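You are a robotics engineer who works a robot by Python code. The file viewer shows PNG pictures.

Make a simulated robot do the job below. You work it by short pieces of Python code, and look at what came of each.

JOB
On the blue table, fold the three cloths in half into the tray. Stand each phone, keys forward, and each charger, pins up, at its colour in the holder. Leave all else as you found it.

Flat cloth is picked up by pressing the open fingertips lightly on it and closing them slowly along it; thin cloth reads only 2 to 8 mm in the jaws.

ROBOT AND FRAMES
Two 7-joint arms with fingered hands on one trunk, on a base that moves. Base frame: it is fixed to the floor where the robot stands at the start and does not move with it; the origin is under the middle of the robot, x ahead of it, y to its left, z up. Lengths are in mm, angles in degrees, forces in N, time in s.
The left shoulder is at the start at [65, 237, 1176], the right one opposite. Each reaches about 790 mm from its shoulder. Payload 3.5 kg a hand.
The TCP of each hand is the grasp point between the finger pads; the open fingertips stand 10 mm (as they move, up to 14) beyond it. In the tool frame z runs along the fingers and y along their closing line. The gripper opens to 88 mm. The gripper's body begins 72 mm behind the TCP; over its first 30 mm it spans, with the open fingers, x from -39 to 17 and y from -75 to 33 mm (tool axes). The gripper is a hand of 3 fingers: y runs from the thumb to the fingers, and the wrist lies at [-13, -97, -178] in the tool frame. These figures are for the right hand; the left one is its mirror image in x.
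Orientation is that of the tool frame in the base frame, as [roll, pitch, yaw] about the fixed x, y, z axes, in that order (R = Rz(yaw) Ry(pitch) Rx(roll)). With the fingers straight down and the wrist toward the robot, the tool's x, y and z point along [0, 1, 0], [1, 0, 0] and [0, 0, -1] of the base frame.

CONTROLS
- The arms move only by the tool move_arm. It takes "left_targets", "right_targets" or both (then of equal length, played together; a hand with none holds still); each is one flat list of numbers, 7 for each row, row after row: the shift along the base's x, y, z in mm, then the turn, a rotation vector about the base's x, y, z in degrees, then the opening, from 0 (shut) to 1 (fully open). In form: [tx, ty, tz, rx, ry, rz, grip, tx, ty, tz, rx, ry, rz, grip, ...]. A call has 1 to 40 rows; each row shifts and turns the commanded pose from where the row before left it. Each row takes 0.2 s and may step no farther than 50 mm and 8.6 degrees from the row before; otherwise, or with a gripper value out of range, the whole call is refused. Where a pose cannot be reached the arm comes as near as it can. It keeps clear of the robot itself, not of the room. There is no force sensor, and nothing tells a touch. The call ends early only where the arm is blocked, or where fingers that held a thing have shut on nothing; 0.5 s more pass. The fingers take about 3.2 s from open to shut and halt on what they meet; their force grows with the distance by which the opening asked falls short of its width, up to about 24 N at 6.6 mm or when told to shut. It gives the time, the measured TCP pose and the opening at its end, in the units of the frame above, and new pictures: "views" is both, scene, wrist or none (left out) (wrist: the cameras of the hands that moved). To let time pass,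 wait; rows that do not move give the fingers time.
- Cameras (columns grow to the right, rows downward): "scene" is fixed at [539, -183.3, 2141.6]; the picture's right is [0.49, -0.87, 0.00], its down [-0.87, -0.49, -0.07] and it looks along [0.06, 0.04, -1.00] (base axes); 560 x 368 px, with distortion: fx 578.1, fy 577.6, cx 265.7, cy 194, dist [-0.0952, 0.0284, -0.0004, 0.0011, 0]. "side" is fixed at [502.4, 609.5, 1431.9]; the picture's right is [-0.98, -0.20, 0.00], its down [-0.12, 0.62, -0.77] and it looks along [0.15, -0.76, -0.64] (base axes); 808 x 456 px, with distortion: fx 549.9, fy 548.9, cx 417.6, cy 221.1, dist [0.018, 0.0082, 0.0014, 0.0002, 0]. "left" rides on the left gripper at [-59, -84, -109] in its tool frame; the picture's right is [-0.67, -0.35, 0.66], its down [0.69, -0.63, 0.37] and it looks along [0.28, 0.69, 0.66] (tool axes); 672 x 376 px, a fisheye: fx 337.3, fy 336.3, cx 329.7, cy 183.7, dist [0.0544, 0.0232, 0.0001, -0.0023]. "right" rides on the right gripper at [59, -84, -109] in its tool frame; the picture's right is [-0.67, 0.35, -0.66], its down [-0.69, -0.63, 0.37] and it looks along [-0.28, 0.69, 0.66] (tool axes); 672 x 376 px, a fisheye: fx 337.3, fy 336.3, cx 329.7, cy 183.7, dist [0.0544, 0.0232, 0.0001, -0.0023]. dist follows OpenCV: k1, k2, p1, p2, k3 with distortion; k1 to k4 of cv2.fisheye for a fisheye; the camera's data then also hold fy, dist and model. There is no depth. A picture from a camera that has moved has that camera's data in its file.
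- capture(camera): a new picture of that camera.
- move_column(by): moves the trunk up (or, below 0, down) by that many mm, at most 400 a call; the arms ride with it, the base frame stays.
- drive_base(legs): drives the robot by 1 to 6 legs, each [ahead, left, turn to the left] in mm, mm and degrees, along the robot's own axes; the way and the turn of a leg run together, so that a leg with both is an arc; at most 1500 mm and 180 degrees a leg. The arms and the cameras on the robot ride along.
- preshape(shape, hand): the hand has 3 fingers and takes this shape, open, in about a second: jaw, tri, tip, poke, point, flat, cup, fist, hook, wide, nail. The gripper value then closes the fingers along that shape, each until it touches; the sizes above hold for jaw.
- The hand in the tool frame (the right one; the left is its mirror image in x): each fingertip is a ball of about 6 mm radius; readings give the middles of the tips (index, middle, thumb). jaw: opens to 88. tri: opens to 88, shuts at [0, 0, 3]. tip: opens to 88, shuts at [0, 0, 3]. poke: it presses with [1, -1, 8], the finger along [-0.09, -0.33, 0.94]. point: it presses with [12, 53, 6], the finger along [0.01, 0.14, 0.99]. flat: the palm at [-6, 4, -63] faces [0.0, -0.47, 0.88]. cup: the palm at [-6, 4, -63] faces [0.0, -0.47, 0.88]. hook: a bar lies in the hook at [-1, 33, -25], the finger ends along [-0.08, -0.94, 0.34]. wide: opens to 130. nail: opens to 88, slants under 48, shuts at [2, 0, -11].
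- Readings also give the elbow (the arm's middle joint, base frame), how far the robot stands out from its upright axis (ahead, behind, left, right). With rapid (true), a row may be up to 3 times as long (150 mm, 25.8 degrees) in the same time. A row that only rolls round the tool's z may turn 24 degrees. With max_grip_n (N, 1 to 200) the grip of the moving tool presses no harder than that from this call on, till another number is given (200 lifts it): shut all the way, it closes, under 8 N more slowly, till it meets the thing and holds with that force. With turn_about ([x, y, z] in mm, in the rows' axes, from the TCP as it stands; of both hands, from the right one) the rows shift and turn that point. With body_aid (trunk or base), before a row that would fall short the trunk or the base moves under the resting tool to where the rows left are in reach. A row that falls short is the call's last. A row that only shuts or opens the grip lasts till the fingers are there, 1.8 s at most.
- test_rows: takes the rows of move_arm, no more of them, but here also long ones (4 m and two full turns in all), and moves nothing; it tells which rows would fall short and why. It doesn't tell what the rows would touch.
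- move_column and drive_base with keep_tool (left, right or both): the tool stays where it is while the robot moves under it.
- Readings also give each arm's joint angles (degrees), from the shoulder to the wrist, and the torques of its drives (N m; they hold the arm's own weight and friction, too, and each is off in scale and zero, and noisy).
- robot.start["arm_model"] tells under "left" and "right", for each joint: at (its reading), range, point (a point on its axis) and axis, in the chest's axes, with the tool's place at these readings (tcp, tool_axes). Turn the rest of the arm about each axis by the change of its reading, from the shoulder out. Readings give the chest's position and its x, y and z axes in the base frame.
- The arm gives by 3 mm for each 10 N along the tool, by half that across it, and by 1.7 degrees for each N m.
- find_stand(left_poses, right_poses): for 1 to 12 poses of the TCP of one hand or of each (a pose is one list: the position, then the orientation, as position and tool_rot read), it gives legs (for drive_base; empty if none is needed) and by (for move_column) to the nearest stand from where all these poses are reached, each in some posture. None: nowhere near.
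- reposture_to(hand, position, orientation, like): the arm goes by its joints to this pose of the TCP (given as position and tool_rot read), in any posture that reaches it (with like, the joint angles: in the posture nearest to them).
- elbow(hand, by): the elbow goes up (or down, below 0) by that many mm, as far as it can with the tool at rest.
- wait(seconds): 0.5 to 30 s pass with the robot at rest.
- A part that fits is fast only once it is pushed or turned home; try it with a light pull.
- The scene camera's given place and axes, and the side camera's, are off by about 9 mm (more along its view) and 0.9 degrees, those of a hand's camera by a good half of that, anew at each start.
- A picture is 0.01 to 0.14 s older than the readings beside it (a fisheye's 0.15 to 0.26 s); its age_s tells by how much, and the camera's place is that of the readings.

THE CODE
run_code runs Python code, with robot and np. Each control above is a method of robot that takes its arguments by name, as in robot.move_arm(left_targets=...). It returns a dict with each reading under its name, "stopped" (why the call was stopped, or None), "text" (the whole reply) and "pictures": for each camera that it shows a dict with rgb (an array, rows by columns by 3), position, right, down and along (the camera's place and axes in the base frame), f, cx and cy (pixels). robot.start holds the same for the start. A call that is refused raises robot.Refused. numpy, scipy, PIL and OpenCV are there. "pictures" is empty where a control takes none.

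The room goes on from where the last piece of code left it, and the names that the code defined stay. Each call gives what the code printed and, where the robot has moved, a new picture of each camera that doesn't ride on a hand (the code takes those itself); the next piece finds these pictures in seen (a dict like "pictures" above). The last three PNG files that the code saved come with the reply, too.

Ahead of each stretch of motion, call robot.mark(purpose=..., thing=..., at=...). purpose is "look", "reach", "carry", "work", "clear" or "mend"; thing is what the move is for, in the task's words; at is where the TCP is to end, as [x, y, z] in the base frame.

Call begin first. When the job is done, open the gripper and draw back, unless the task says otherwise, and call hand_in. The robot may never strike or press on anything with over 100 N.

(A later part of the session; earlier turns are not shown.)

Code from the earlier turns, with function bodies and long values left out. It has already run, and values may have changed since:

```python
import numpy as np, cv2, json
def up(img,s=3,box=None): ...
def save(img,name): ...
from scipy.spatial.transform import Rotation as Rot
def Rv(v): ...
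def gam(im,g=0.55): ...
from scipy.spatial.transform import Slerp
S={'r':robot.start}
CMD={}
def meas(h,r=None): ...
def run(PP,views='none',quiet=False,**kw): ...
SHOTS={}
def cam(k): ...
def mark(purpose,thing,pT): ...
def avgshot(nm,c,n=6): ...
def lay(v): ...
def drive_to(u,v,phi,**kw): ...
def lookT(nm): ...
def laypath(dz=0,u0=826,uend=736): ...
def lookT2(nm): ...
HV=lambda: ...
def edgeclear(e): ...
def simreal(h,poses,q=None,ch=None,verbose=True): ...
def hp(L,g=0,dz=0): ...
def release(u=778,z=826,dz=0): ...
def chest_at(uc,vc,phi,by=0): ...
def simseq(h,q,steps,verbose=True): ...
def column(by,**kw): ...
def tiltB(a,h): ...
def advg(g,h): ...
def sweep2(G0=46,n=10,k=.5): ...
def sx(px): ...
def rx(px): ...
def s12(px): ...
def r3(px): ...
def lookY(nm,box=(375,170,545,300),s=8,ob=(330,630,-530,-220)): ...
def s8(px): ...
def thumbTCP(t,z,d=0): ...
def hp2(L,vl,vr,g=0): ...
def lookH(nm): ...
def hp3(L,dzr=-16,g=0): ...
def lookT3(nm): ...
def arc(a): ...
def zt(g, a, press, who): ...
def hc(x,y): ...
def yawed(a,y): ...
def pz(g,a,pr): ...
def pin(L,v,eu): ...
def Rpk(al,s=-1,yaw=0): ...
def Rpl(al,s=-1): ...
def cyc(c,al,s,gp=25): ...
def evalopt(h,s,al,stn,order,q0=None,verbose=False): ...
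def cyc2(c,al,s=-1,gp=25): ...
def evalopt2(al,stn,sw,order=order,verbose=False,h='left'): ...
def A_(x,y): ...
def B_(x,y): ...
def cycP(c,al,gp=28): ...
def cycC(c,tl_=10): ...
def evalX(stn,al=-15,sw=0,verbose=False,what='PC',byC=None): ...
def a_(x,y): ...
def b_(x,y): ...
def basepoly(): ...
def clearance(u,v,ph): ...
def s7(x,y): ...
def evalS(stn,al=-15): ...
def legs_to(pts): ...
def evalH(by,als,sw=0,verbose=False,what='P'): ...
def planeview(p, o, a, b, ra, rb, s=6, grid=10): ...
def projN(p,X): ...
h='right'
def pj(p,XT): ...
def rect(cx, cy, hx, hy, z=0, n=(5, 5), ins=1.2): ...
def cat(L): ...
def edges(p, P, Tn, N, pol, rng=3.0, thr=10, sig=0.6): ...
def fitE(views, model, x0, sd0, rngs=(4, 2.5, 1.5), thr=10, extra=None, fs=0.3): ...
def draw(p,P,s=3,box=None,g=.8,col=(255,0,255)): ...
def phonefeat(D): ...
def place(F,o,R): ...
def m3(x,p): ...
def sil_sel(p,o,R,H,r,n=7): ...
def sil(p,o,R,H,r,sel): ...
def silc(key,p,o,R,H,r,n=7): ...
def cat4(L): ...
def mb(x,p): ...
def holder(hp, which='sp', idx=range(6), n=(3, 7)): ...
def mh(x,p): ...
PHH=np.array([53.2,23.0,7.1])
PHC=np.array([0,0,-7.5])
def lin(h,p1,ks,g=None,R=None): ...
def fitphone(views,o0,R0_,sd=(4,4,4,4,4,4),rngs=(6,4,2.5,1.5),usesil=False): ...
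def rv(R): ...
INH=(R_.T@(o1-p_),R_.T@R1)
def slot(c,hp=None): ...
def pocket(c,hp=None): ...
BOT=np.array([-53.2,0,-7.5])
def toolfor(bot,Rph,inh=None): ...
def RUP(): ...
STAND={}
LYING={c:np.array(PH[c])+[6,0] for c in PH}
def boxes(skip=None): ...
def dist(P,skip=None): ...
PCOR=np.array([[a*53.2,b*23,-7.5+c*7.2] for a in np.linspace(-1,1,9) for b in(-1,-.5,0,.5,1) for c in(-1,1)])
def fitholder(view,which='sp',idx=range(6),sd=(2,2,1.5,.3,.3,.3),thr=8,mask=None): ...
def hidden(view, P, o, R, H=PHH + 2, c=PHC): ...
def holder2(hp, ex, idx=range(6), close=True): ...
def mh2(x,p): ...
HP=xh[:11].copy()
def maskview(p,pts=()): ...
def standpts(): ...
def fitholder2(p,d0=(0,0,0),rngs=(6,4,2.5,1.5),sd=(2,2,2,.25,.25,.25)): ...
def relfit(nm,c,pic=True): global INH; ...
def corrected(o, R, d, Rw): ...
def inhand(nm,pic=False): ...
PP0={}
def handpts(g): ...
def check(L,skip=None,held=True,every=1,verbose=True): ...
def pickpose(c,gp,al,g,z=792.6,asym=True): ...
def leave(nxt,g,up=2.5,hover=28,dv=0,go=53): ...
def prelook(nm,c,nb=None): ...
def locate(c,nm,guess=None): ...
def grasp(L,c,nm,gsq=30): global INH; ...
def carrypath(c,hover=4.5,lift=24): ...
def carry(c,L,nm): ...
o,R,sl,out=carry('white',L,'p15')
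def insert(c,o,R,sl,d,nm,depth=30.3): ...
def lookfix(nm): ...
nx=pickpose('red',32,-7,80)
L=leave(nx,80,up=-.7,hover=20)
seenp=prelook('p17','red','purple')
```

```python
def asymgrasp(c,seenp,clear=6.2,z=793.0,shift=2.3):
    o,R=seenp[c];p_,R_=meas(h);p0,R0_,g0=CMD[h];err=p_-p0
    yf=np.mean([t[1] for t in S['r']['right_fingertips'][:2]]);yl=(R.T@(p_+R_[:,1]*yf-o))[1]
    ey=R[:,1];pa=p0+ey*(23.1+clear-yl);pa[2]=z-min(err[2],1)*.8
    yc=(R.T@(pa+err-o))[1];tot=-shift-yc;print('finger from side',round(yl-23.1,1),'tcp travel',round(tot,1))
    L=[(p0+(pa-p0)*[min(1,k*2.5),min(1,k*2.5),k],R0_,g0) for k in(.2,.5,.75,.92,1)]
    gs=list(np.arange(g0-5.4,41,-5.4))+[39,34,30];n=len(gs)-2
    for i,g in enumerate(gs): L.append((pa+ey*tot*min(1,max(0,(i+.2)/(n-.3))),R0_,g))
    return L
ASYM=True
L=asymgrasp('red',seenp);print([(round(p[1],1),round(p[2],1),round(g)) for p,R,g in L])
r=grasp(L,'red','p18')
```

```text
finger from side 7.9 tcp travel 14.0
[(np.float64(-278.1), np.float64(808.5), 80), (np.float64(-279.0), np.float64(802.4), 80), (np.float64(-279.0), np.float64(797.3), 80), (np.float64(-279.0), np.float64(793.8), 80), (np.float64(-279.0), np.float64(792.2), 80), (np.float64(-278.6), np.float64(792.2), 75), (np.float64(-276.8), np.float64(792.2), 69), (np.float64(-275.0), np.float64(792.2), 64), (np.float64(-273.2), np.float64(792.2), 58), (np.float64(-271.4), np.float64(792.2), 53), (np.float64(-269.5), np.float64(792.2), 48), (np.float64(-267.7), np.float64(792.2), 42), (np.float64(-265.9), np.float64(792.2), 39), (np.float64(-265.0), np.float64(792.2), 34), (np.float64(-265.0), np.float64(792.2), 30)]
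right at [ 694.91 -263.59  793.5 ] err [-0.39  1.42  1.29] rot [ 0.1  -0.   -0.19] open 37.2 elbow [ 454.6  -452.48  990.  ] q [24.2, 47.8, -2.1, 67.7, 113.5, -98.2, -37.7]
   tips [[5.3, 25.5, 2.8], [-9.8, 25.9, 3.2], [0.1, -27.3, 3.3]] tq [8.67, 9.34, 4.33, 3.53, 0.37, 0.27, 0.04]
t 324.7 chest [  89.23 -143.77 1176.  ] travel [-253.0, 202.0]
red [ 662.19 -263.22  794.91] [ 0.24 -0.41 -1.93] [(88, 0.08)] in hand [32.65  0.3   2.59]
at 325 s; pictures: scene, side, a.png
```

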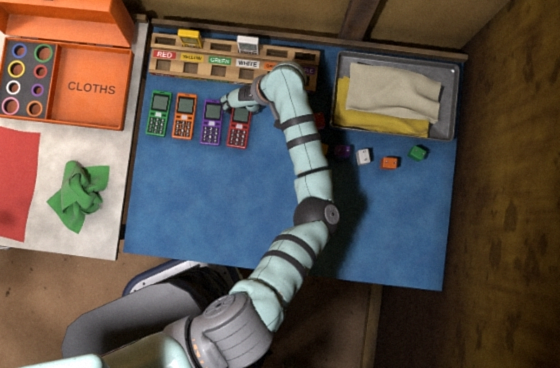

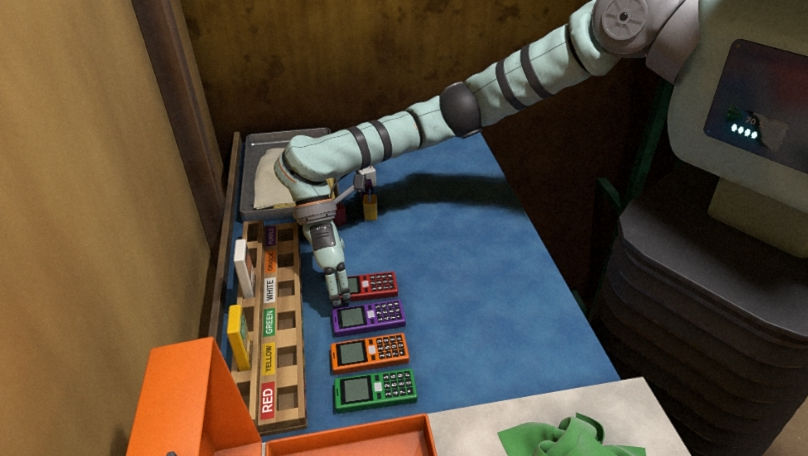

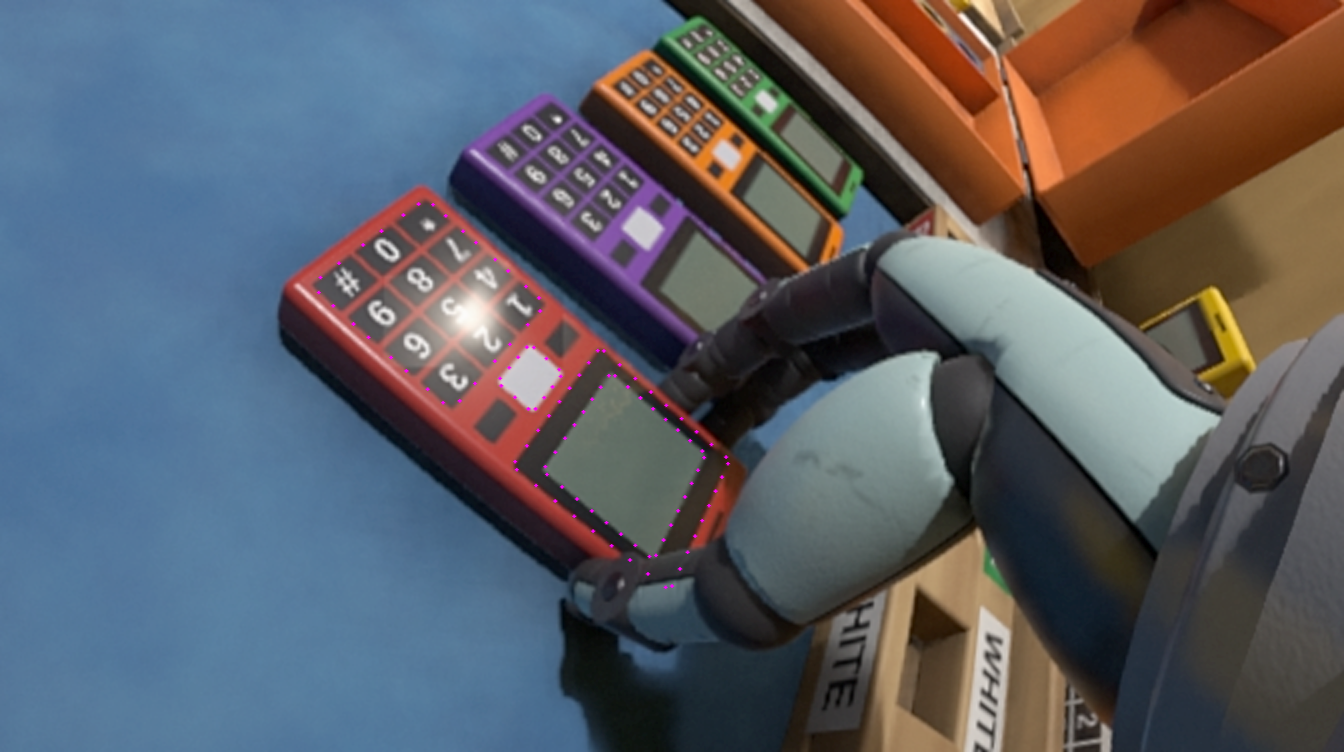

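```python
import inspect
L=carrypath('red'); check(L,'red')
```

```text
[ 695. -265.  797.] 30 e 0 d 522 m 50 el [ 457. -451.  992.] obj (3, 'table') hand (6, 'table') cam (111, 'ch_red')
[ 696. -264.  808.] 30 e 0 d 517 m 49 el [ 458. -456.  996.] obj (14, 'table') hand (16, 'purple') cam (120, 'ch_red')
[ 699. -256.  823.] 30 e 0 d 505 m 51 el [ 456. -460.  997.] obj (13, 'purple') hand (19, 'purple') cam (134, 'ch_red')
[ 706. -239.  839.] 30 e 0 d 486 m 57 el [ 452. -461.  993.] obj (15, 'purple') hand (34, 'purple') cam (154, 'ch_red')
[ 714. -220.  855.] 30 e 0 d 468 m 58 el [ 449. -458.  988.] obj (22, 'purple') hand (49, 'purple') cam (172, 'table')
[ 722. -201.  872.] 30 e 0 d 451 m 52 el [ 448. -452.  982.] obj (28, 'purple') hand (64, 'front') cam (175, 'purple')
[ 730. -182.  888.] 30 e 0 d 437 m 48 el [ 447. -443.  975.] obj (36, 'purple') hand (77, 'front') cam (173, 'purple')
[ 737. -164.  900.] 30 e 0 d 426 m 45 el [ 444. -431.  966.] obj (40, 'purple') hand (71, 'st_yellow') cam (169, 'purple')
[ 745. -148.  906.] 30 e 0 d 420 m 43 el [ 437. -418.  954.] obj (39, 'orange') hand (65, 'st_yellow') cam (159, 'purple')
[ 753. -133.  909.] 30 e 0 d 417 m 43 el [ 428. -403.  942.] obj (37, 'orange') hand (60, 'st_yellow') cam (148, 'purple')
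[ 761. -118.  913.] 30 e 0 d 418 m 43 el [ 420. -389.  932.] obj (37, 'front') hand (57, 'st_yellow') cam (136, 'purple')
[ 768. -103.  917.] 30 e 0 d 422 m 44 el [ 413. -376.  924.] obj (27, 'front') hand (53, 'st_yellow') cam (124, 'purple')
[776. -87. 920.] 30 e 0 d 430 m 46 el [ 407. -363.  918.] obj (27, 'front') hand (48, 'st_yellow') cam (112, 'purple')
[785. -74. 923.] 30 e 0 d 443 m 45 el [ 404. -350.  915.] obj (29, 'front') hand (40, 'st_yellow') cam (101, 'orange')
[801. -68. 921.] 30 e 0 d 461 m 45 el [ 411. -344.  918.] obj (16, 'back') hand (29, 'st_yellow') cam (90, 'orange')
[819. -68. 916.] 30 e 0 d 479 m 46 el [ 422. -342.  925.] obj (9, 'back') hand (20, 'st_yellow') cam (81, 'orange')
[828. -68. 913.] 30 e 0 d 488 m 47 el [ 428. -340.  929.] obj (6, 'back') hand (17, 'st_yellow') cam (76, 'orange')
[830. -68. 911.] 30 e 0 d 490 m 47 el [ 429. -340.  930.] obj (4, 'back') hand (15, 'st_yellow') cam (74, 'orange')
[830. -68. 911.] 30 e 0 d 490 m 47 el [ 429. -340.  930.] obj (4, 'back') hand (15, 'st_yellow') cam (74, 'orange')
at 325 s; pictures: none, as the robot has not moved
```

```python
o,R,sl,out=carry('red',L,'p19')
```

```text
right at [829.96 -65.89 912.2 ] err [-0.26  2.07  1.05] rot [-0.07  0.26  0.13] open 36.4 elbow [ 432.67 -346.84  935.  ] q [29.6, 25.6, -8.8, 80.0, 13.2, -19.8, -61.7]
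   tips [[5.3, 25.5, 2.8], [-8.7, 26.1, 3.2], [0.1, -27.3, 3.3]] tq [11.04, 4.25, 3.4, 5.94, 0.01, 0.62, 0.07]
t 328.6 chest [  89.   -143.02 1176.5 ] travel [-253.0, 202.0]
foot [835.32 -66.93 825.67] turn [-0.09  0.75  0.28] [(87, 0.09)] | holder shift [ 1.5  -0.59  0.69 -0.24  0.04 -0.14] [(54, 0.19)] slot seen [836.56 -68.02 820.99] 
  -> slot-foot [ 1.24 -1.09 -4.69]
   side slot-foot [ 1.31 -1.12 -4.64] [0.16 0.53 0.48] [(28, 0.23)]
   scene slot-foot [ 0.32 -3.98 -4.65] [0.27 0.35 0.5 ] [(48, 0.42)]
at 329 s; pictures: scene, side, b.png, a.png
```

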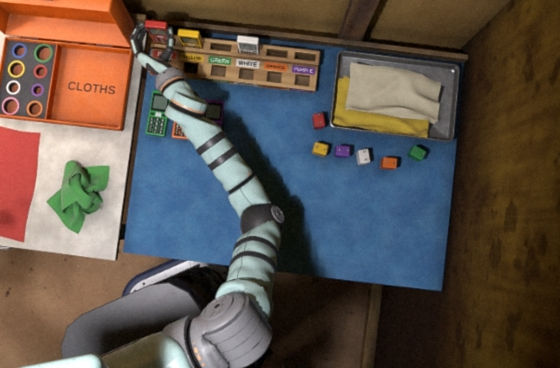

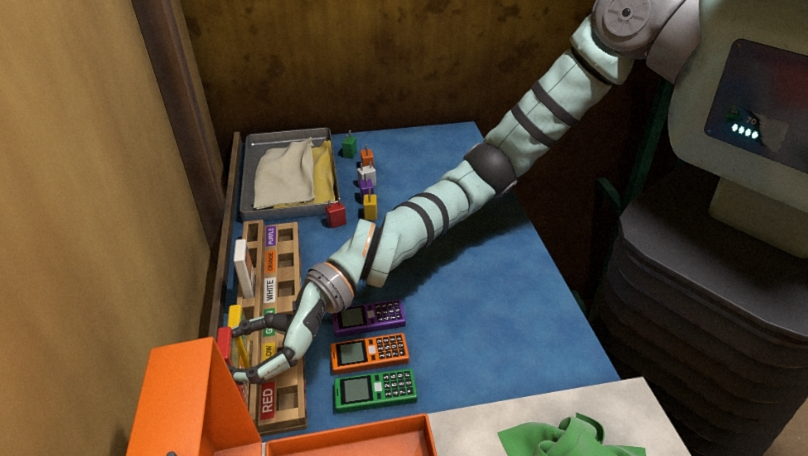

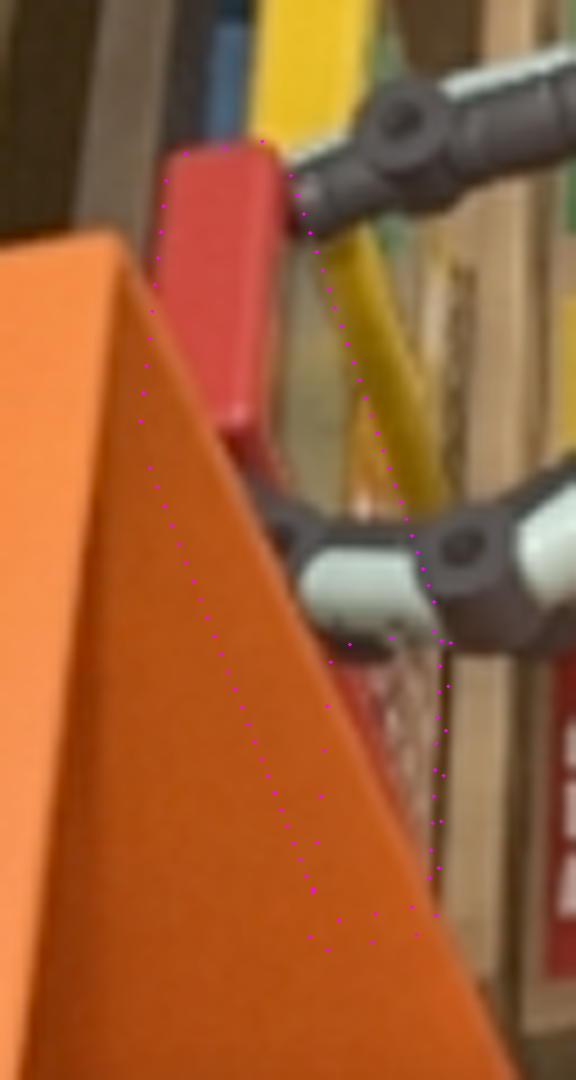

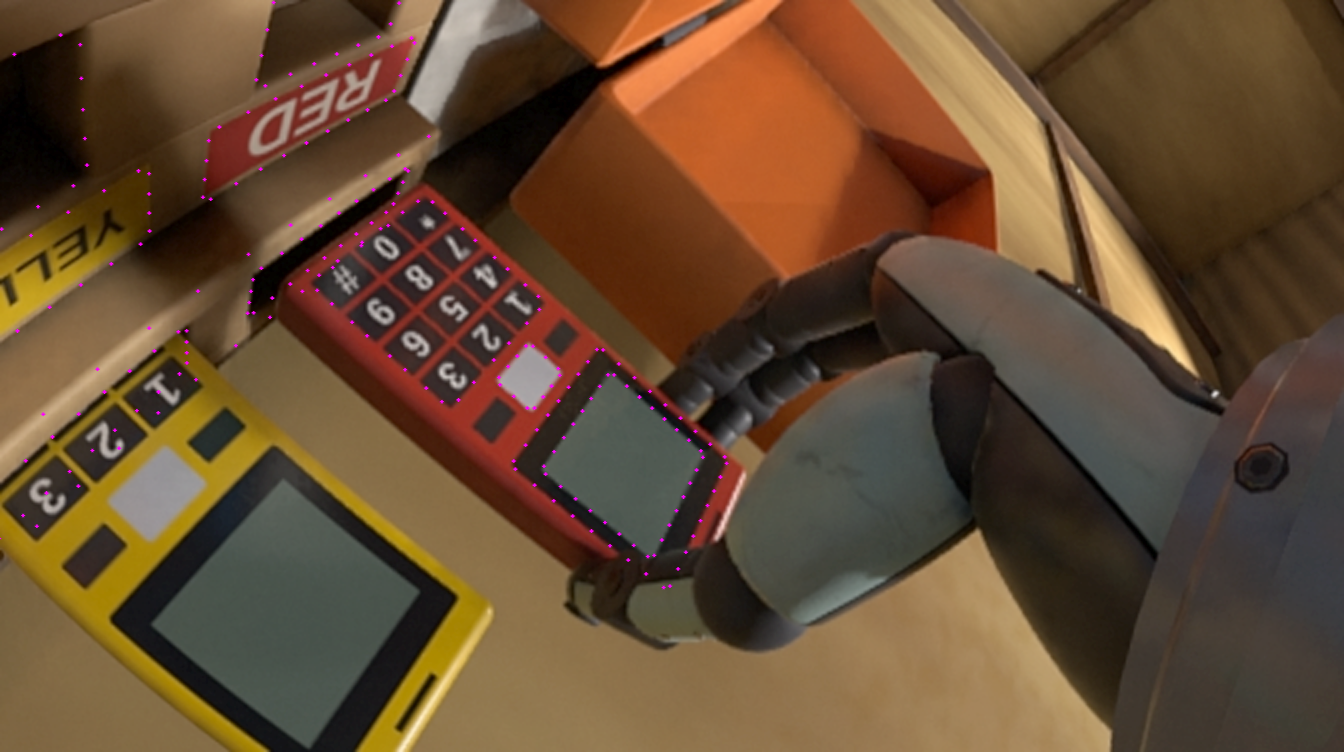

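```python
v_=cam('p19_scene');d0=slot('red')-sl
ms=lambda x,p:silc('x',p,o+x+R@PHC,R,PHH,1.8,n=4)
save(draw(v_,np.vstack([ms(d0,v_)[0],holder(HP,'s',[1])[0]]),12),'a.png')
vw=cam('p19_right')
im=SHOTS['p19_right']['rgb'][60:190,110:240]
save(gam(up(im,8),.7),'b.png')
```

```text
at 329 s; pictures: a.png, b.png
```

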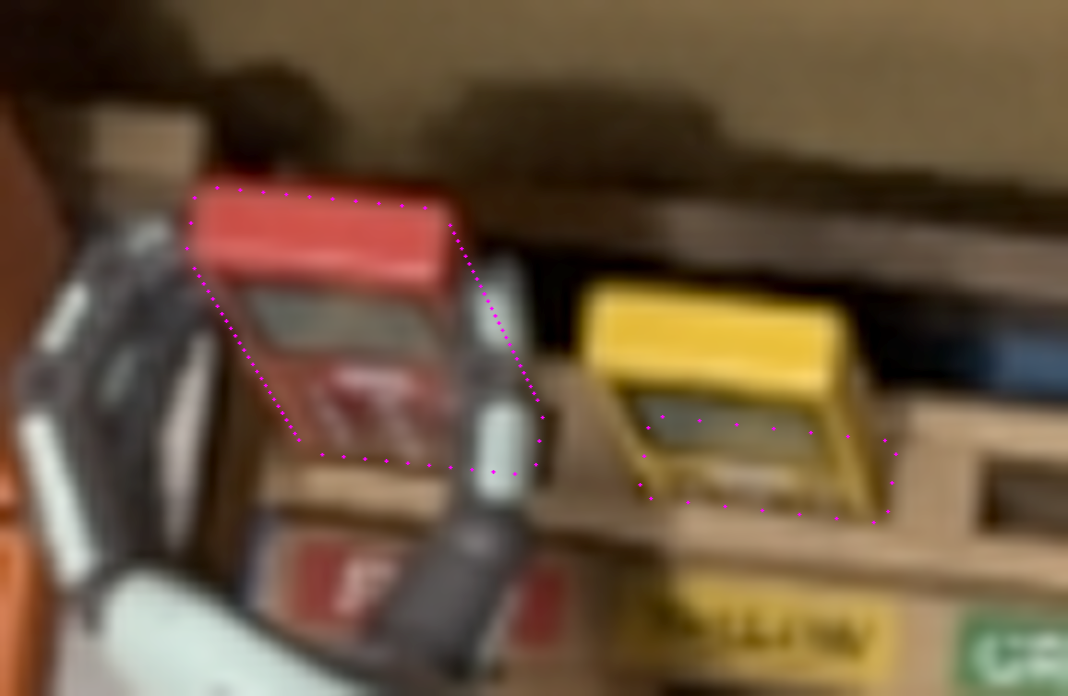

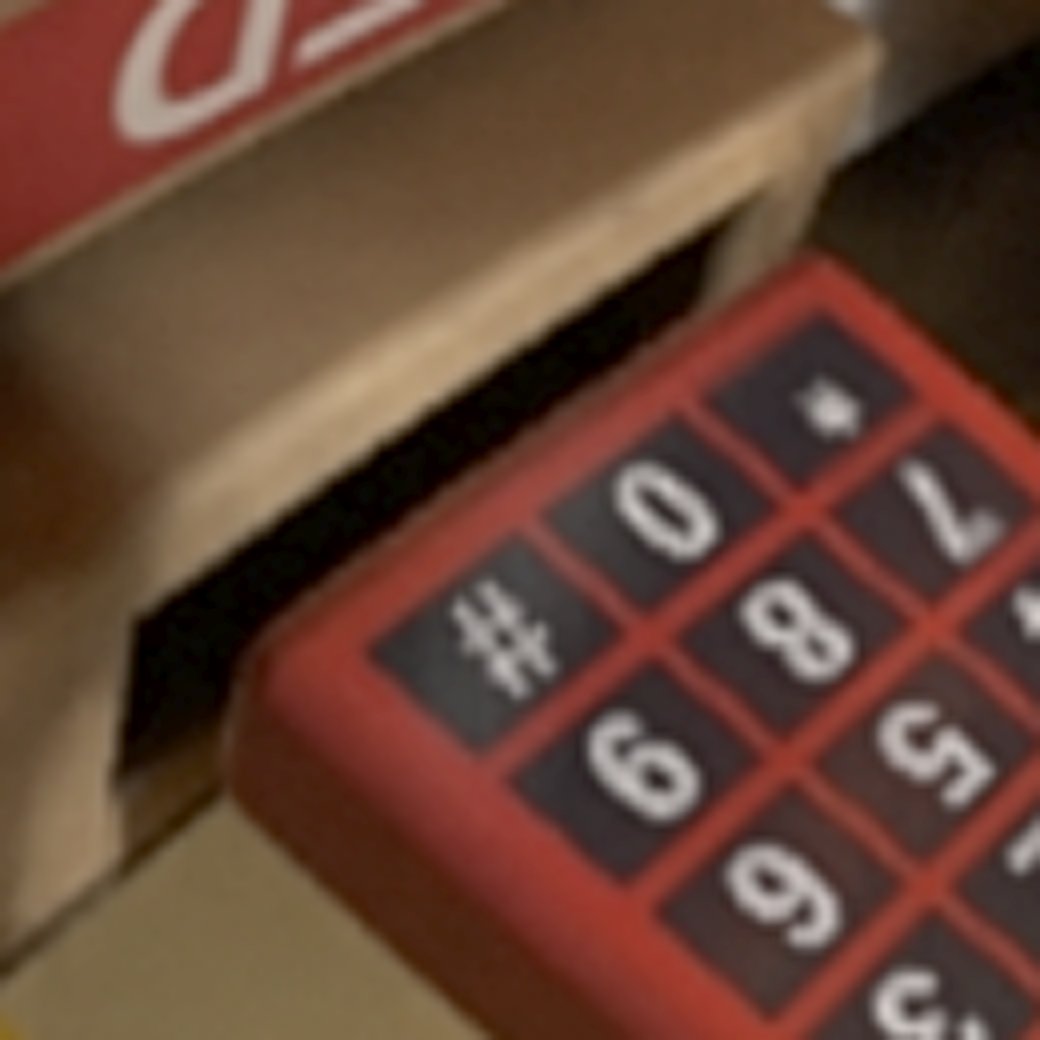

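```python
ok=insert('red',o,R,sl,(0.9,-1.1),'p20');print(ok)
```

```text
right at [829.79 -67.34 900.4 ] err [-0.21  1.83  1.02] rot [-0.07  0.1  -0.08] open 36.4 elbow [ 426.98 -342.29  930.  ] q [29.0, 23.9, -8.0, 78.0, 10.1, -16.6, -62.7]
   tips [[5.3, 25.5, 2.8], [-8.7, 26.1, 3.2], [-0.3, -27.9, 2.6]] tq [11.24, 4.05, 3.24, 5.65, -0.06, 0.63, 0.06]
t 329.9 chest [  89.   -143.02 1176.5 ] travel [-253.0, 202.0]
moved in hand [-0.1   0.14 -0.07  0.23  0.13 -0.06] [(77, 0.07)] foot [836.29 -67.95 813.88] turn [ 0.23 -0.03 -0.27]
right at [830.  -67.1 877.5] err [-0.    2.07  1.42] rot [-0.07  0.   -0.08] open 36.4 elbow [ 422.99 -336.28  927.  ] q [28.9, 22.5, -8.0, 73.6, 7.5, -11.6, -64.0]
   tips [[5.3, 25.5, 2.8], [-8.7, 26.1, 3.2], [-0.3, -27.9, 2.6]] tq [10.24, 3.83, 2.6, 4.45, -0.02, 0.44, 0.07]
t 331.3 chest [  88.65 -143.09 1176.6 ] travel [-253.0, 202.0]
moved in hand [-0.14  0.   -0.08 -0.01  0.08  0.01] [(72, 0.11)] foot [836.65 -68.06 790.99] turn [-0.01 -0.18 -0.2 ]
True
at 331 s; pictures: scene, side, a.png
```

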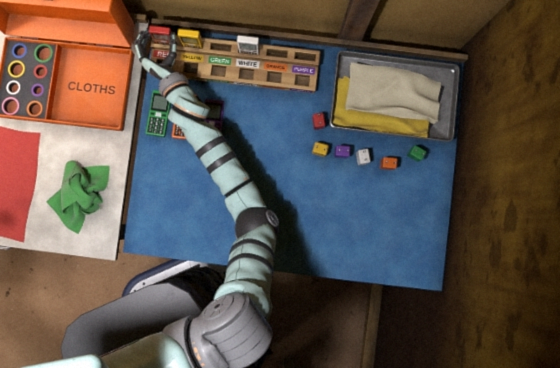

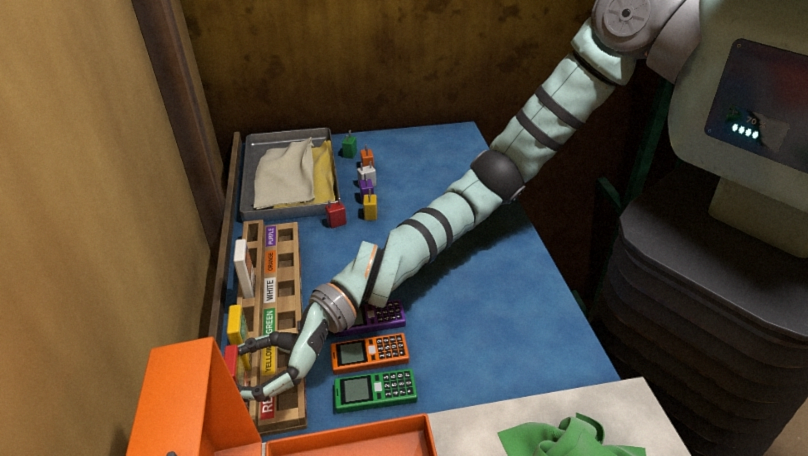

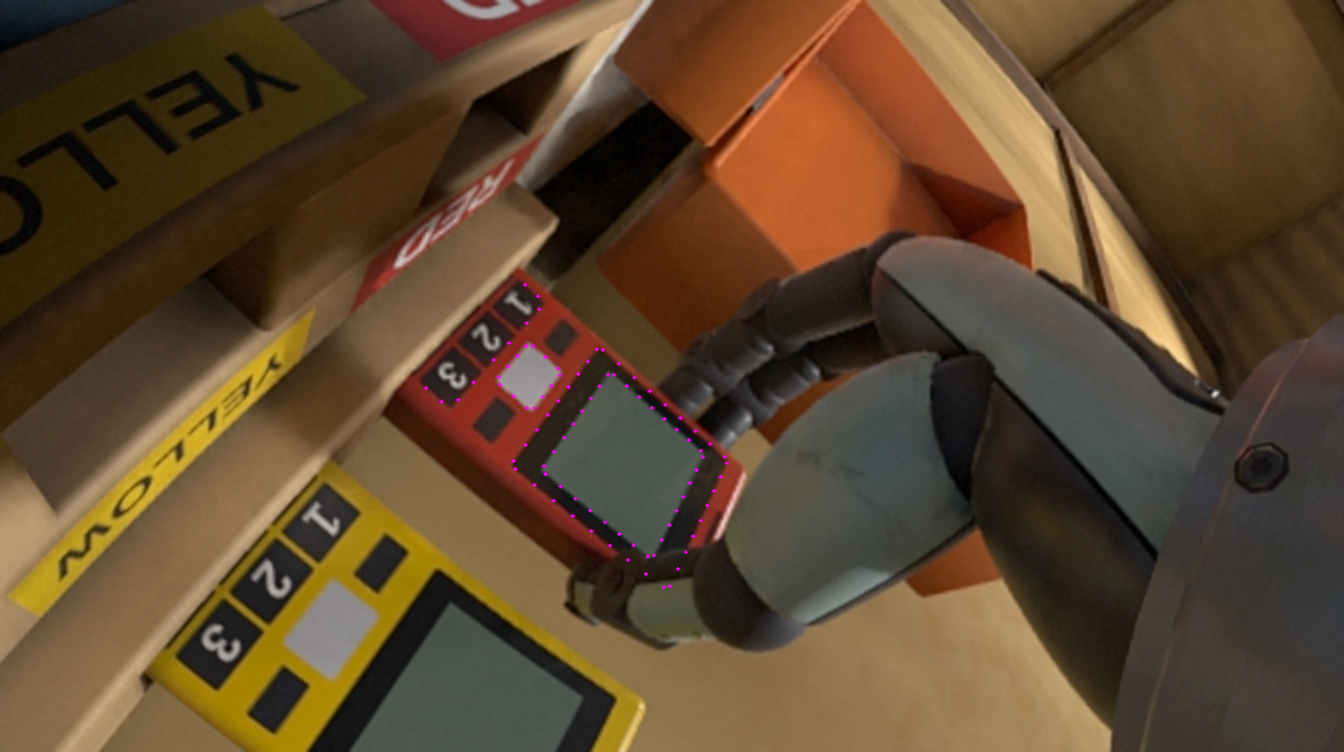

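```python
print(INH[0],rv(INH[1]))
def predict(c,gp,al,z=793.5):
    u,v,yw=PP0[c];p=np.array([u,v,z])+Rv([0,0,yw])@[gp,0,0];R_=Rpk(al,1,yw)
    return (R_.T@(np.array([u,v,794.5])-p),R_.T@Rv([0,0,yw]))
keepI=INH
for c,gp,al in [('purple',36,-15),('purple',34,-15),('purple',34,-18),('orange',34,-12),('orange',34,-15),('green',32,-8)]:
    INH=predict(c,gp,al);pt,Rt=toolfor(slot(c)+[0,0,-30.3],RUP())
    camp=pt+Rt@[59,-84,-109]
    print(c,gp,al,pt.round(),'cam',camp.round(),dist(camp[None],c),'hand',dist(handpts(50)@Rt.T+pt,c))
INH=keepI
```

```text
[33.14  0.13  3.01] [ -2.69 173.05  -0.61]
purple 36 -15 [ 827. -397.  880.] cam [ 707. -480.  851.] (22, 'ch_red') hand (45, 'back')
purple 34 -15 [ 827. -397.  878.] cam [ 707. -480.  849.] (20, 'ch_red') hand (43, 'back')
purple 34 -18 [ 827. -397.  878.] cam [ 705. -480.  855.] (24, 'ch_red') hand (42, 'back')
orange 34 -12 [ 828. -331.  878.] cam [ 708. -414.  843.] (15, 'ch_red') hand (1, 'st_white')
orange 34 -15 [ 828. -331.  878.] cam [ 707. -414.  849.] (18, 'ch_red') hand (1, 'st_white')
green 32 -8 [ 828. -199.  876.] cam [ 712. -282.  832.] (52, 'table') hand (0, 'st_yellow')
at 331 s; pictures: none, as the robot has not moved
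```

```python
print(LYING,STAND,PP0)
nx=pickpose('purple',35,-16,54,z=792.6,asym=False);print(nx[0])
L=leave(nx,54,up=-.7,hover=20,go=53);L.append(L[-1]);check(L[4:],held=False)
```

```text
{'green': array([669. , -68.8]), 'orange': array([ 669.3, -130.9]), 'purple': array([ 662.3, -198.5])} {'yellow': 1, 'white': 1, 'red': 1} {'green': array([668.78, -67.82,  -2.25]), 'orange': array([ 668.73, -129.96,   -0.17]), 'purple': array([ 661.79, -197.39,   -0.98]), 'red': array([ 663.33, -260.38,    0.08]), 'white': array([ 611.9 , -364.2 ,   -0.04])}
[ 696.79 -197.99  792.6 ]
[820. -69. 877.] 53 e 0 d 500 m 45 el [ 416. -339.  922.] obj  hand (1, 'st_red') cam (38, 'orange')
[801. -70. 882.] 53 e 0 d 480 m 45 el [ 406. -348.  917.] obj  hand (14, 'st_red') cam (49, 'orange')
[791. -77. 884.] 53 e 0 d 465 m 47 el [ 408. -361.  919.] obj  hand (22, 'st_red') cam (63, 'orange')
[783. -87. 885.] 53 e 0 d 452 m 51 el [ 416. -376.  927.] obj  hand (29, 'st_red') cam (79, 'purple')
[775. -97. 885.] 53 e 0 d 443 m 50 el [ 425. -390.  936.] obj  hand (35, 'st_red') cam (95, 'purple')
[ 767. -107.  886.] 53 e 0 d 437 m 48 el [ 434. -401.  947.] obj  hand (42, 'st_red') cam (112, 'purple')
[ 759. -117.  887.] 53 e 0 d 435 m 48 el [ 444. -411.  959.] obj  hand (49, 'st_red') cam (128, 'purple')
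[ 751. -128.  887.] 53 e 0 d 437 m 48 el [ 453. -420.  972.] obj  hand (57, 'st_red') cam (143, 'purple')
[ 743. -138.  884.] 54 e 0 d 443 m 50 el [ 461. -428.  984.] obj  hand (64, 'st_yellow') cam (154, 'purple')
[ 735. -148.  876.] 54 e 0 d 453 m 53 el [ 467. -433.  993.] obj  hand (64, 'front') cam (159, 'purple')
[ 727. -158.  868.] 54 e 0 d 465 m 57 el [ 472. -436. 1002.] obj  hand (58, 'front') cam (163, 'purple')
[ 719. -169.  859.] 54 e 0 d 479 m 61 el [ 477. -437. 1009.] obj  hand (50, 'front') cam (166, 'purple')
[ 712. -179.  851.] 54 e 0 d 494 m 57 el [ 482. -435. 1014.] obj  hand (46, 'orange') cam (169, 'purple')
[ 704. -189.  842.] 54 e 0 d 510 m 50 el [ 487. -432. 1019.] obj  hand (36, 'orange') cam (169, 'purple')
[ 698. -196.  831.] 54 e 0 d 526 m 44 el [ 492. -424. 1021.] obj  hand (26, 'orange') cam (166, 'purple')
[ 697. -198.  819.] 54 e 0 d 537 m 42 el [ 494. -414. 1018.] obj  hand (14, 'purple') cam (156, 'purple')
[ 697. -198.  813.] 54 e 0 d 542 m 42 el [ 495. -410. 1017.] obj  hand (10, 'purple') cam (151, 'purple')
[ 697. -198.  813.] 54 e 0 d 542 m 42 el [ 495. -410. 1017.] obj  hand (10, 'purple') cam (151, 'purple')
[ 697. -198.  813.] 54 e 0 d 542 m 42 el [ 495. -410. 1017.] obj  hand (10, 'purple') cam (151, 'purple')
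at 331 s; pictures: none, as the robot has not moved
```

```python
mark('clear','red phone',tuple(L[5][0]));mark('reach','purple phone',tuple(nx[0]));r=run({h:L});seenp=prelook('p21','purple','orange')
```

```text
right at [ 697.13 -196.34  813.7 ] err [0.35 1.66 1.1 ] rot [0.1  0.2  0.16] open 53.0 elbow [ 486.83 -398.76 1000.  ] q [36.0, 43.2, -7.2, 59.2, 116.1, -105.4, -26.3]
   tips [[5.1, 33.5, 3.1], [-9.4, 32.0, 3.3], [-0.1, -33.1, 3.3]] tq [10.14, 8.28, 3.26, 4.15, 0.27, 0.35, 0.1]
t 336.2 chest [  89.25 -143.46 1176.1 ] travel [-253.0, 202.0]
purple [ 661.96 -197.31  794.45] [-0.01 -0.18  0.53] [(92, 0.09)]
orange [ 669.06 -130.7   794.23] [-0.13 -0.18  0.04] [(71, 0.06)]
at 336 s; pictures: scene, side, a.png
```

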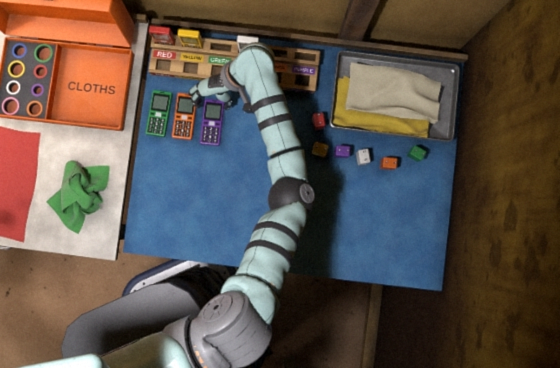

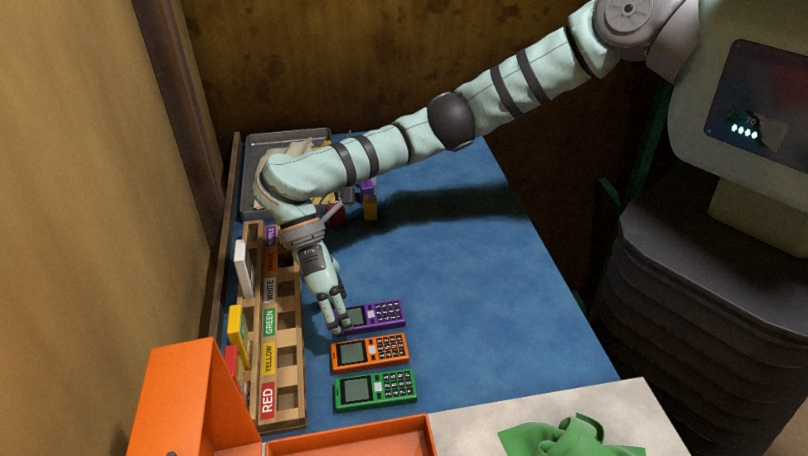

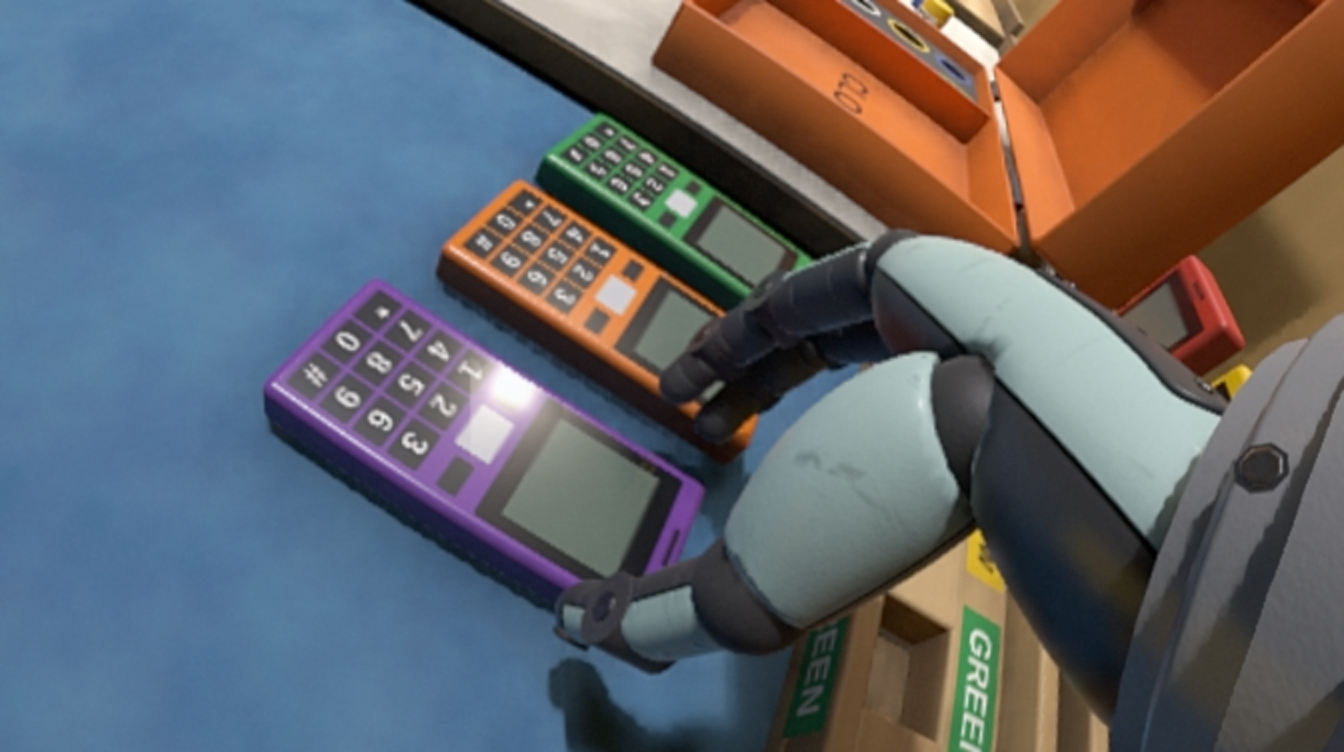

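```python
print(meas(h)[0],CMD[h][0],CMD[h][2])
o,R=seenp['purple'];yw=rv(R)[2];PP0['purple']=np.array([o[0],o[1],yw]);o2,R2=seenp['orange'];PP0['orange']=np.array([o2[0],o2[1],rv(R2)[2]]);LYING['orange']=o2[:2]
p0,R0_,g0=CMD[h];err=meas(h)[0]-p0
pt,Rt=pickpose('purple',35,-16,54,z=792.8,asym=False);pt=pt-err*[1,.9,.9];print(pt)
Rm=Slerp([0,1],Rot.from_matrix([R0_,Rt]))
ASYM=False
L=[(p0+(pt-p0)*[min(1,k*2.5),min(1,k*2.5),k],Rm(min(1,k*2.5)).as_matrix(),g0) for k in(.25,.55,.8,.95,1)]
L+=[(pt,Rt,g) for g in(48.5,43,39,34,30)]
r=grasp(L,'purple','p22')
```

```text
[ 697.13 -196.34  813.7 ] [ 696.79 -197.99  812.6 ] 54
[ 696.61 -198.48  791.81]
right at [ 697.26 -196.82  795.6 ] err [0.65 1.65 3.79] rot [ 0.48 -0.1  -0.17] open 37.4 elbow [ 487.53 -389.3   996.  ] q [36.7, 41.4, -7.1, 54.8, 114.7, -104.6, -31.3]
   tips [[5.9, 26.6, 3.6], [-8.1, 27.5, 3.1], [1.0, -25.8, 2.5]] tq [8.08, 5.8, 1.13, 2.13, -0.34, -0.6, 0.05]
t 338.9 chest [  88.49 -143.46 1176.1 ] travel [-253.0, 202.0]
purple [ 661.27 -197.64  794.56] [-0.09 -0.38  1.51] [(89, 0.1)] in hand [34.33 -0.6  10.86]
at 339 s; pictures: scene, side, a.png
```

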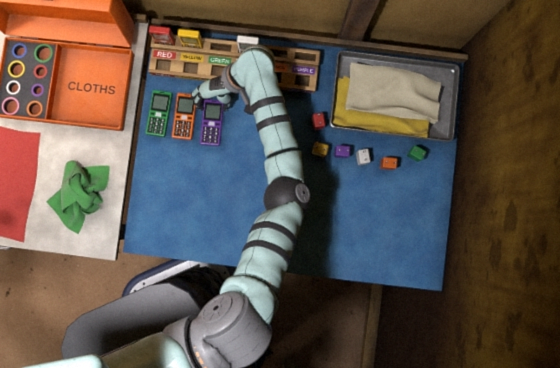

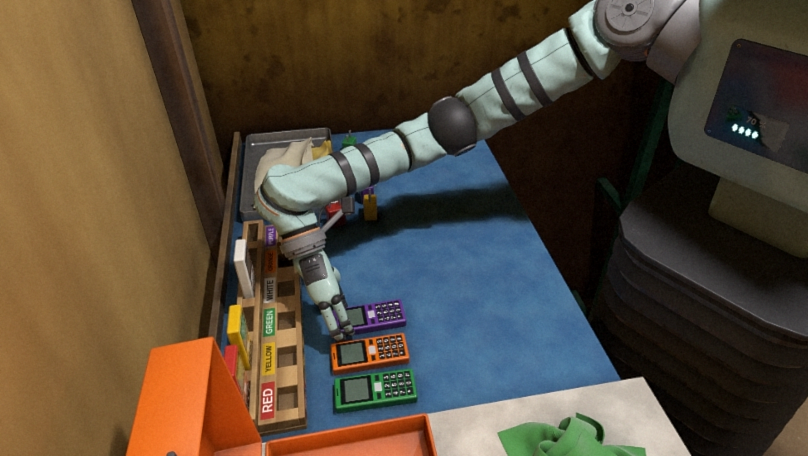

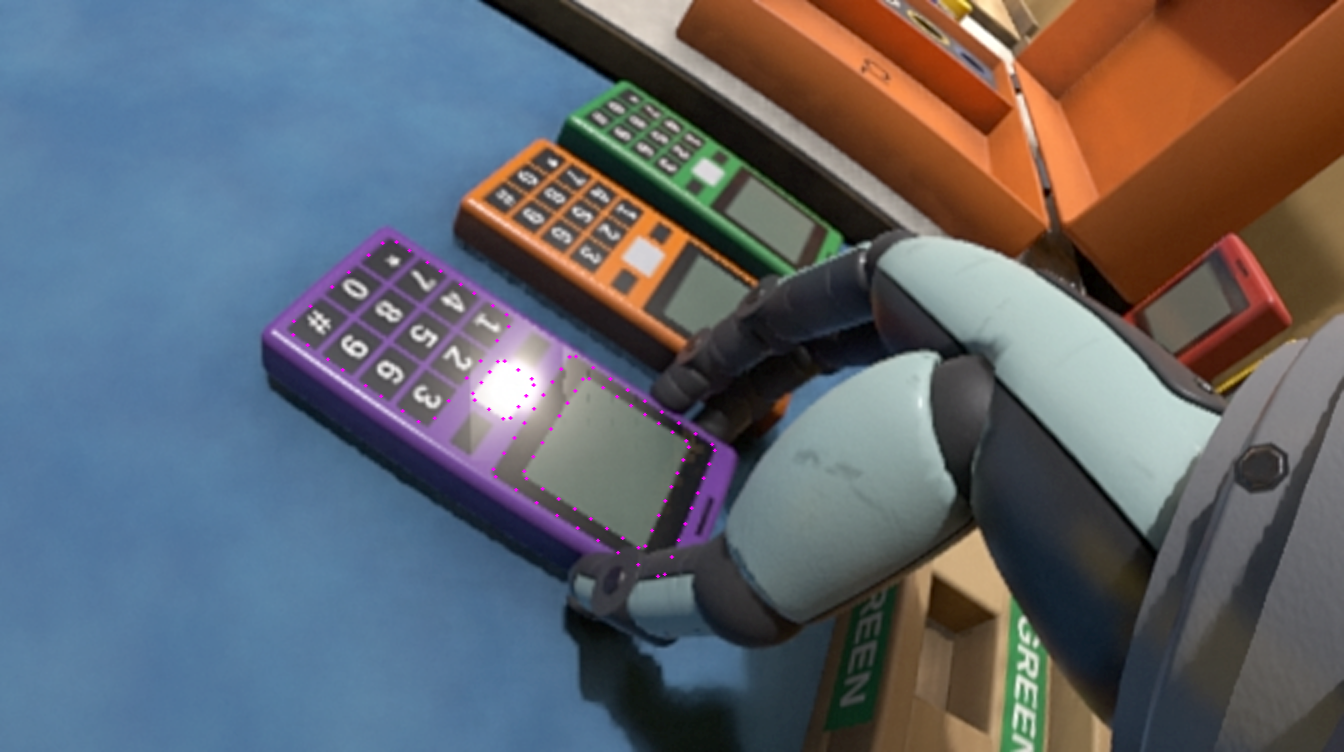

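```python
mark('carry','purple phone',tuple(slot('purple')+[-7,0,58]))
p0,R0_,g=CMD[h]
r=run({h:[(p0+[0,0,4],R0_,g),(p0+[0,0,8],R0_,g),(p0+[0,0,9],R0_,g)]})
o2,R2,x=inhand('p23',True)
```

```text
right at [ 696.3  -197.29  801.6 ] err [-0.3   1.19  0.79] rot [0.1  0.   0.14] open 38.0 elbow [ 487.3  -392.45  998.  ] q [36.5, 42.1, -7.4, 56.6, 115.4, -105.4, -29.5]
   tips [[6.0, 26.3, 2.7], [-9.5, 26.9, 2.7], [0.1, -26.2, 2.9]] tq [11.37, 7.98, 3.58, 3.72, 0.47, 0.25, 0.07]
t 339.9 chest [  89.25 -143.46 1176.1 ] travel [-253.0, 202.0]
moved in hand [0. 0. 0. 0. 0. 0.] [(0, None)] foot [ 607.18 -200.06  792.87] turn [-1.66 89.72  1.2 ]
at 340 s; pictures: scene, side, a.png
```

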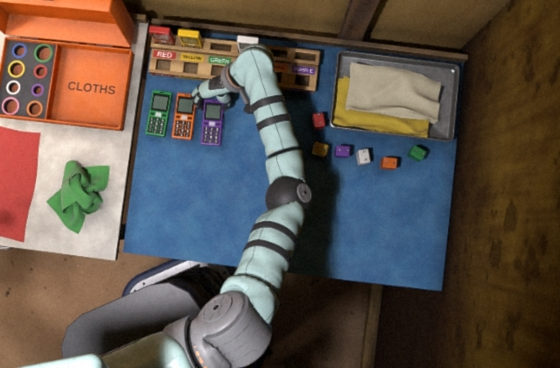

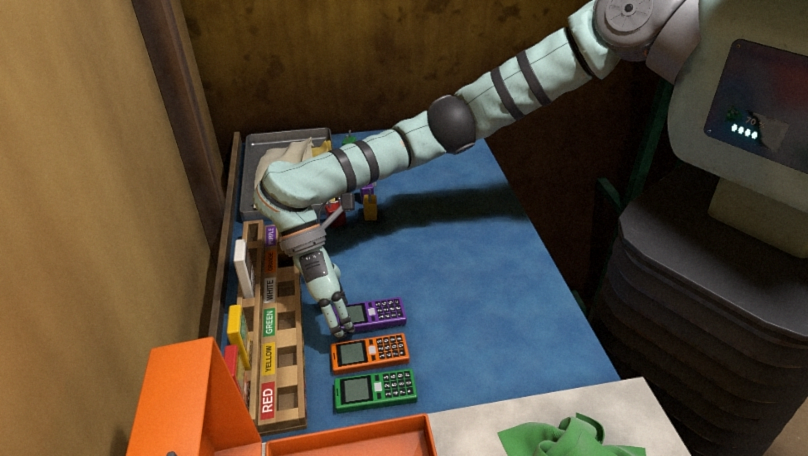

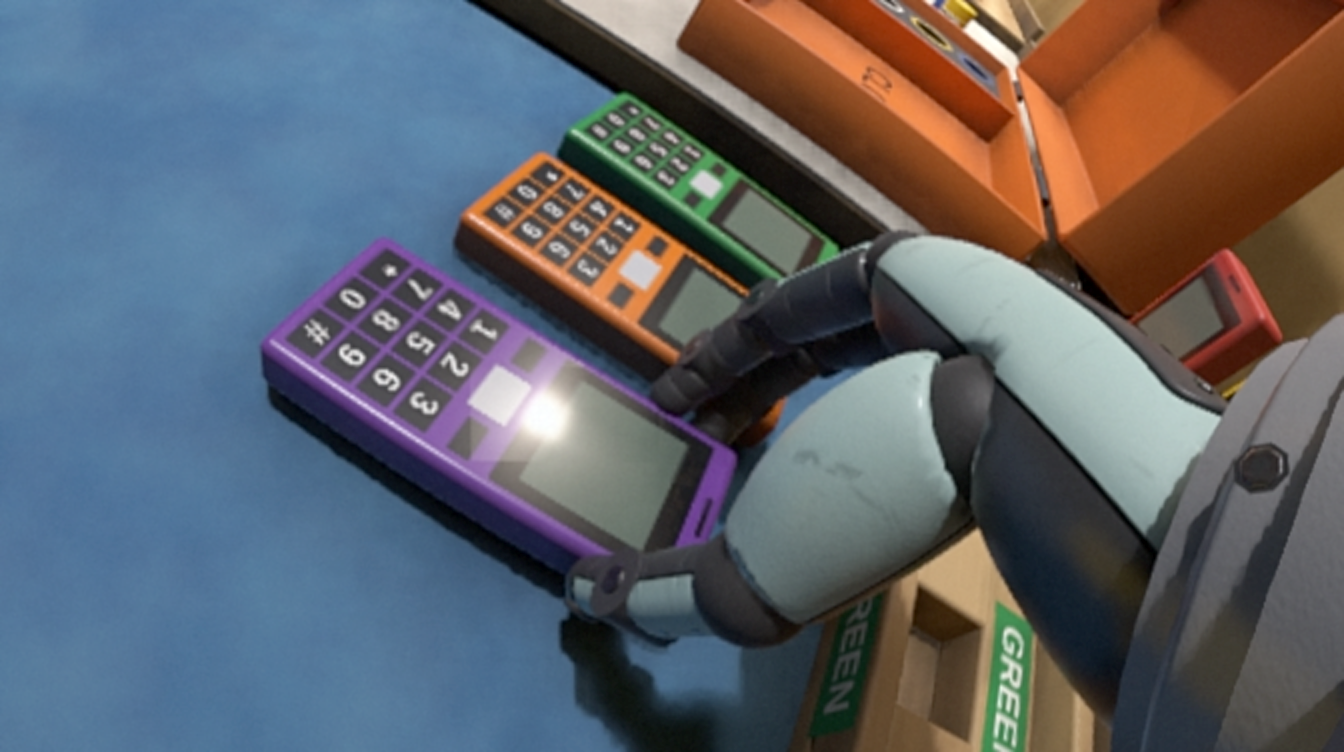

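```python
p_,R_=meas(h);vw=cam('p23_right');maskview(vw)
o,R,s,res,m=fitphone([vw],p_+R_@INH[0],R_@INH[1],sd=(3,3,3,3,3,3),rngs=(8,6,4,2.5,1.5))
print(o,rv(R),s,res,R_.T@(o-p_))
print('lowest corner',((PCOR@R.T+o)[:,2]).round(1))
save(draw(vw,m(vw),2,box=(0,0,672,376)),'a.png')
```

```text
[ 660.32 -198.63  799.06] [-0.87 -2.19  1.67] [0.03 0.08 0.11 0.15 0.13 0.09] [(80, 0.07)] [33.9  -0.93 12.36]
lowest corner [782.7 797.1 782.5 796.9 782.4 796.7 782.2 796.6 782.  796.4 783.2 797.6 783.  797.4 782.9 797.2 782.7 797.1 782.5 796.9 783.7 798.1 783.5 797.9 783.4 797.8
 783.2 797.6 783.  797.4 784.2 798.6 784.1 798.4 783.9 798.3 783.7 798.1 783.5 797.9 784.7 799.1 784.6 798.9 784.4 798.8 784.2 798.6 784.  798.4 785.2 799.6
 785.1 799.4 784.9 799.3 784.7 799.1 784.5 798.9 785.7 800.1 785.6 800.  785.4 799.8 785.2 799.6 785.  799.4 786.3 800.6 786.1 800.5 785.9 800.3 785.7 800.1
 785.5 799.9 786.8 801.1 786.6 801.  786.4 800.8 786.2 800.6 786.  800.4]
at 340 s; pictures: a.png
```

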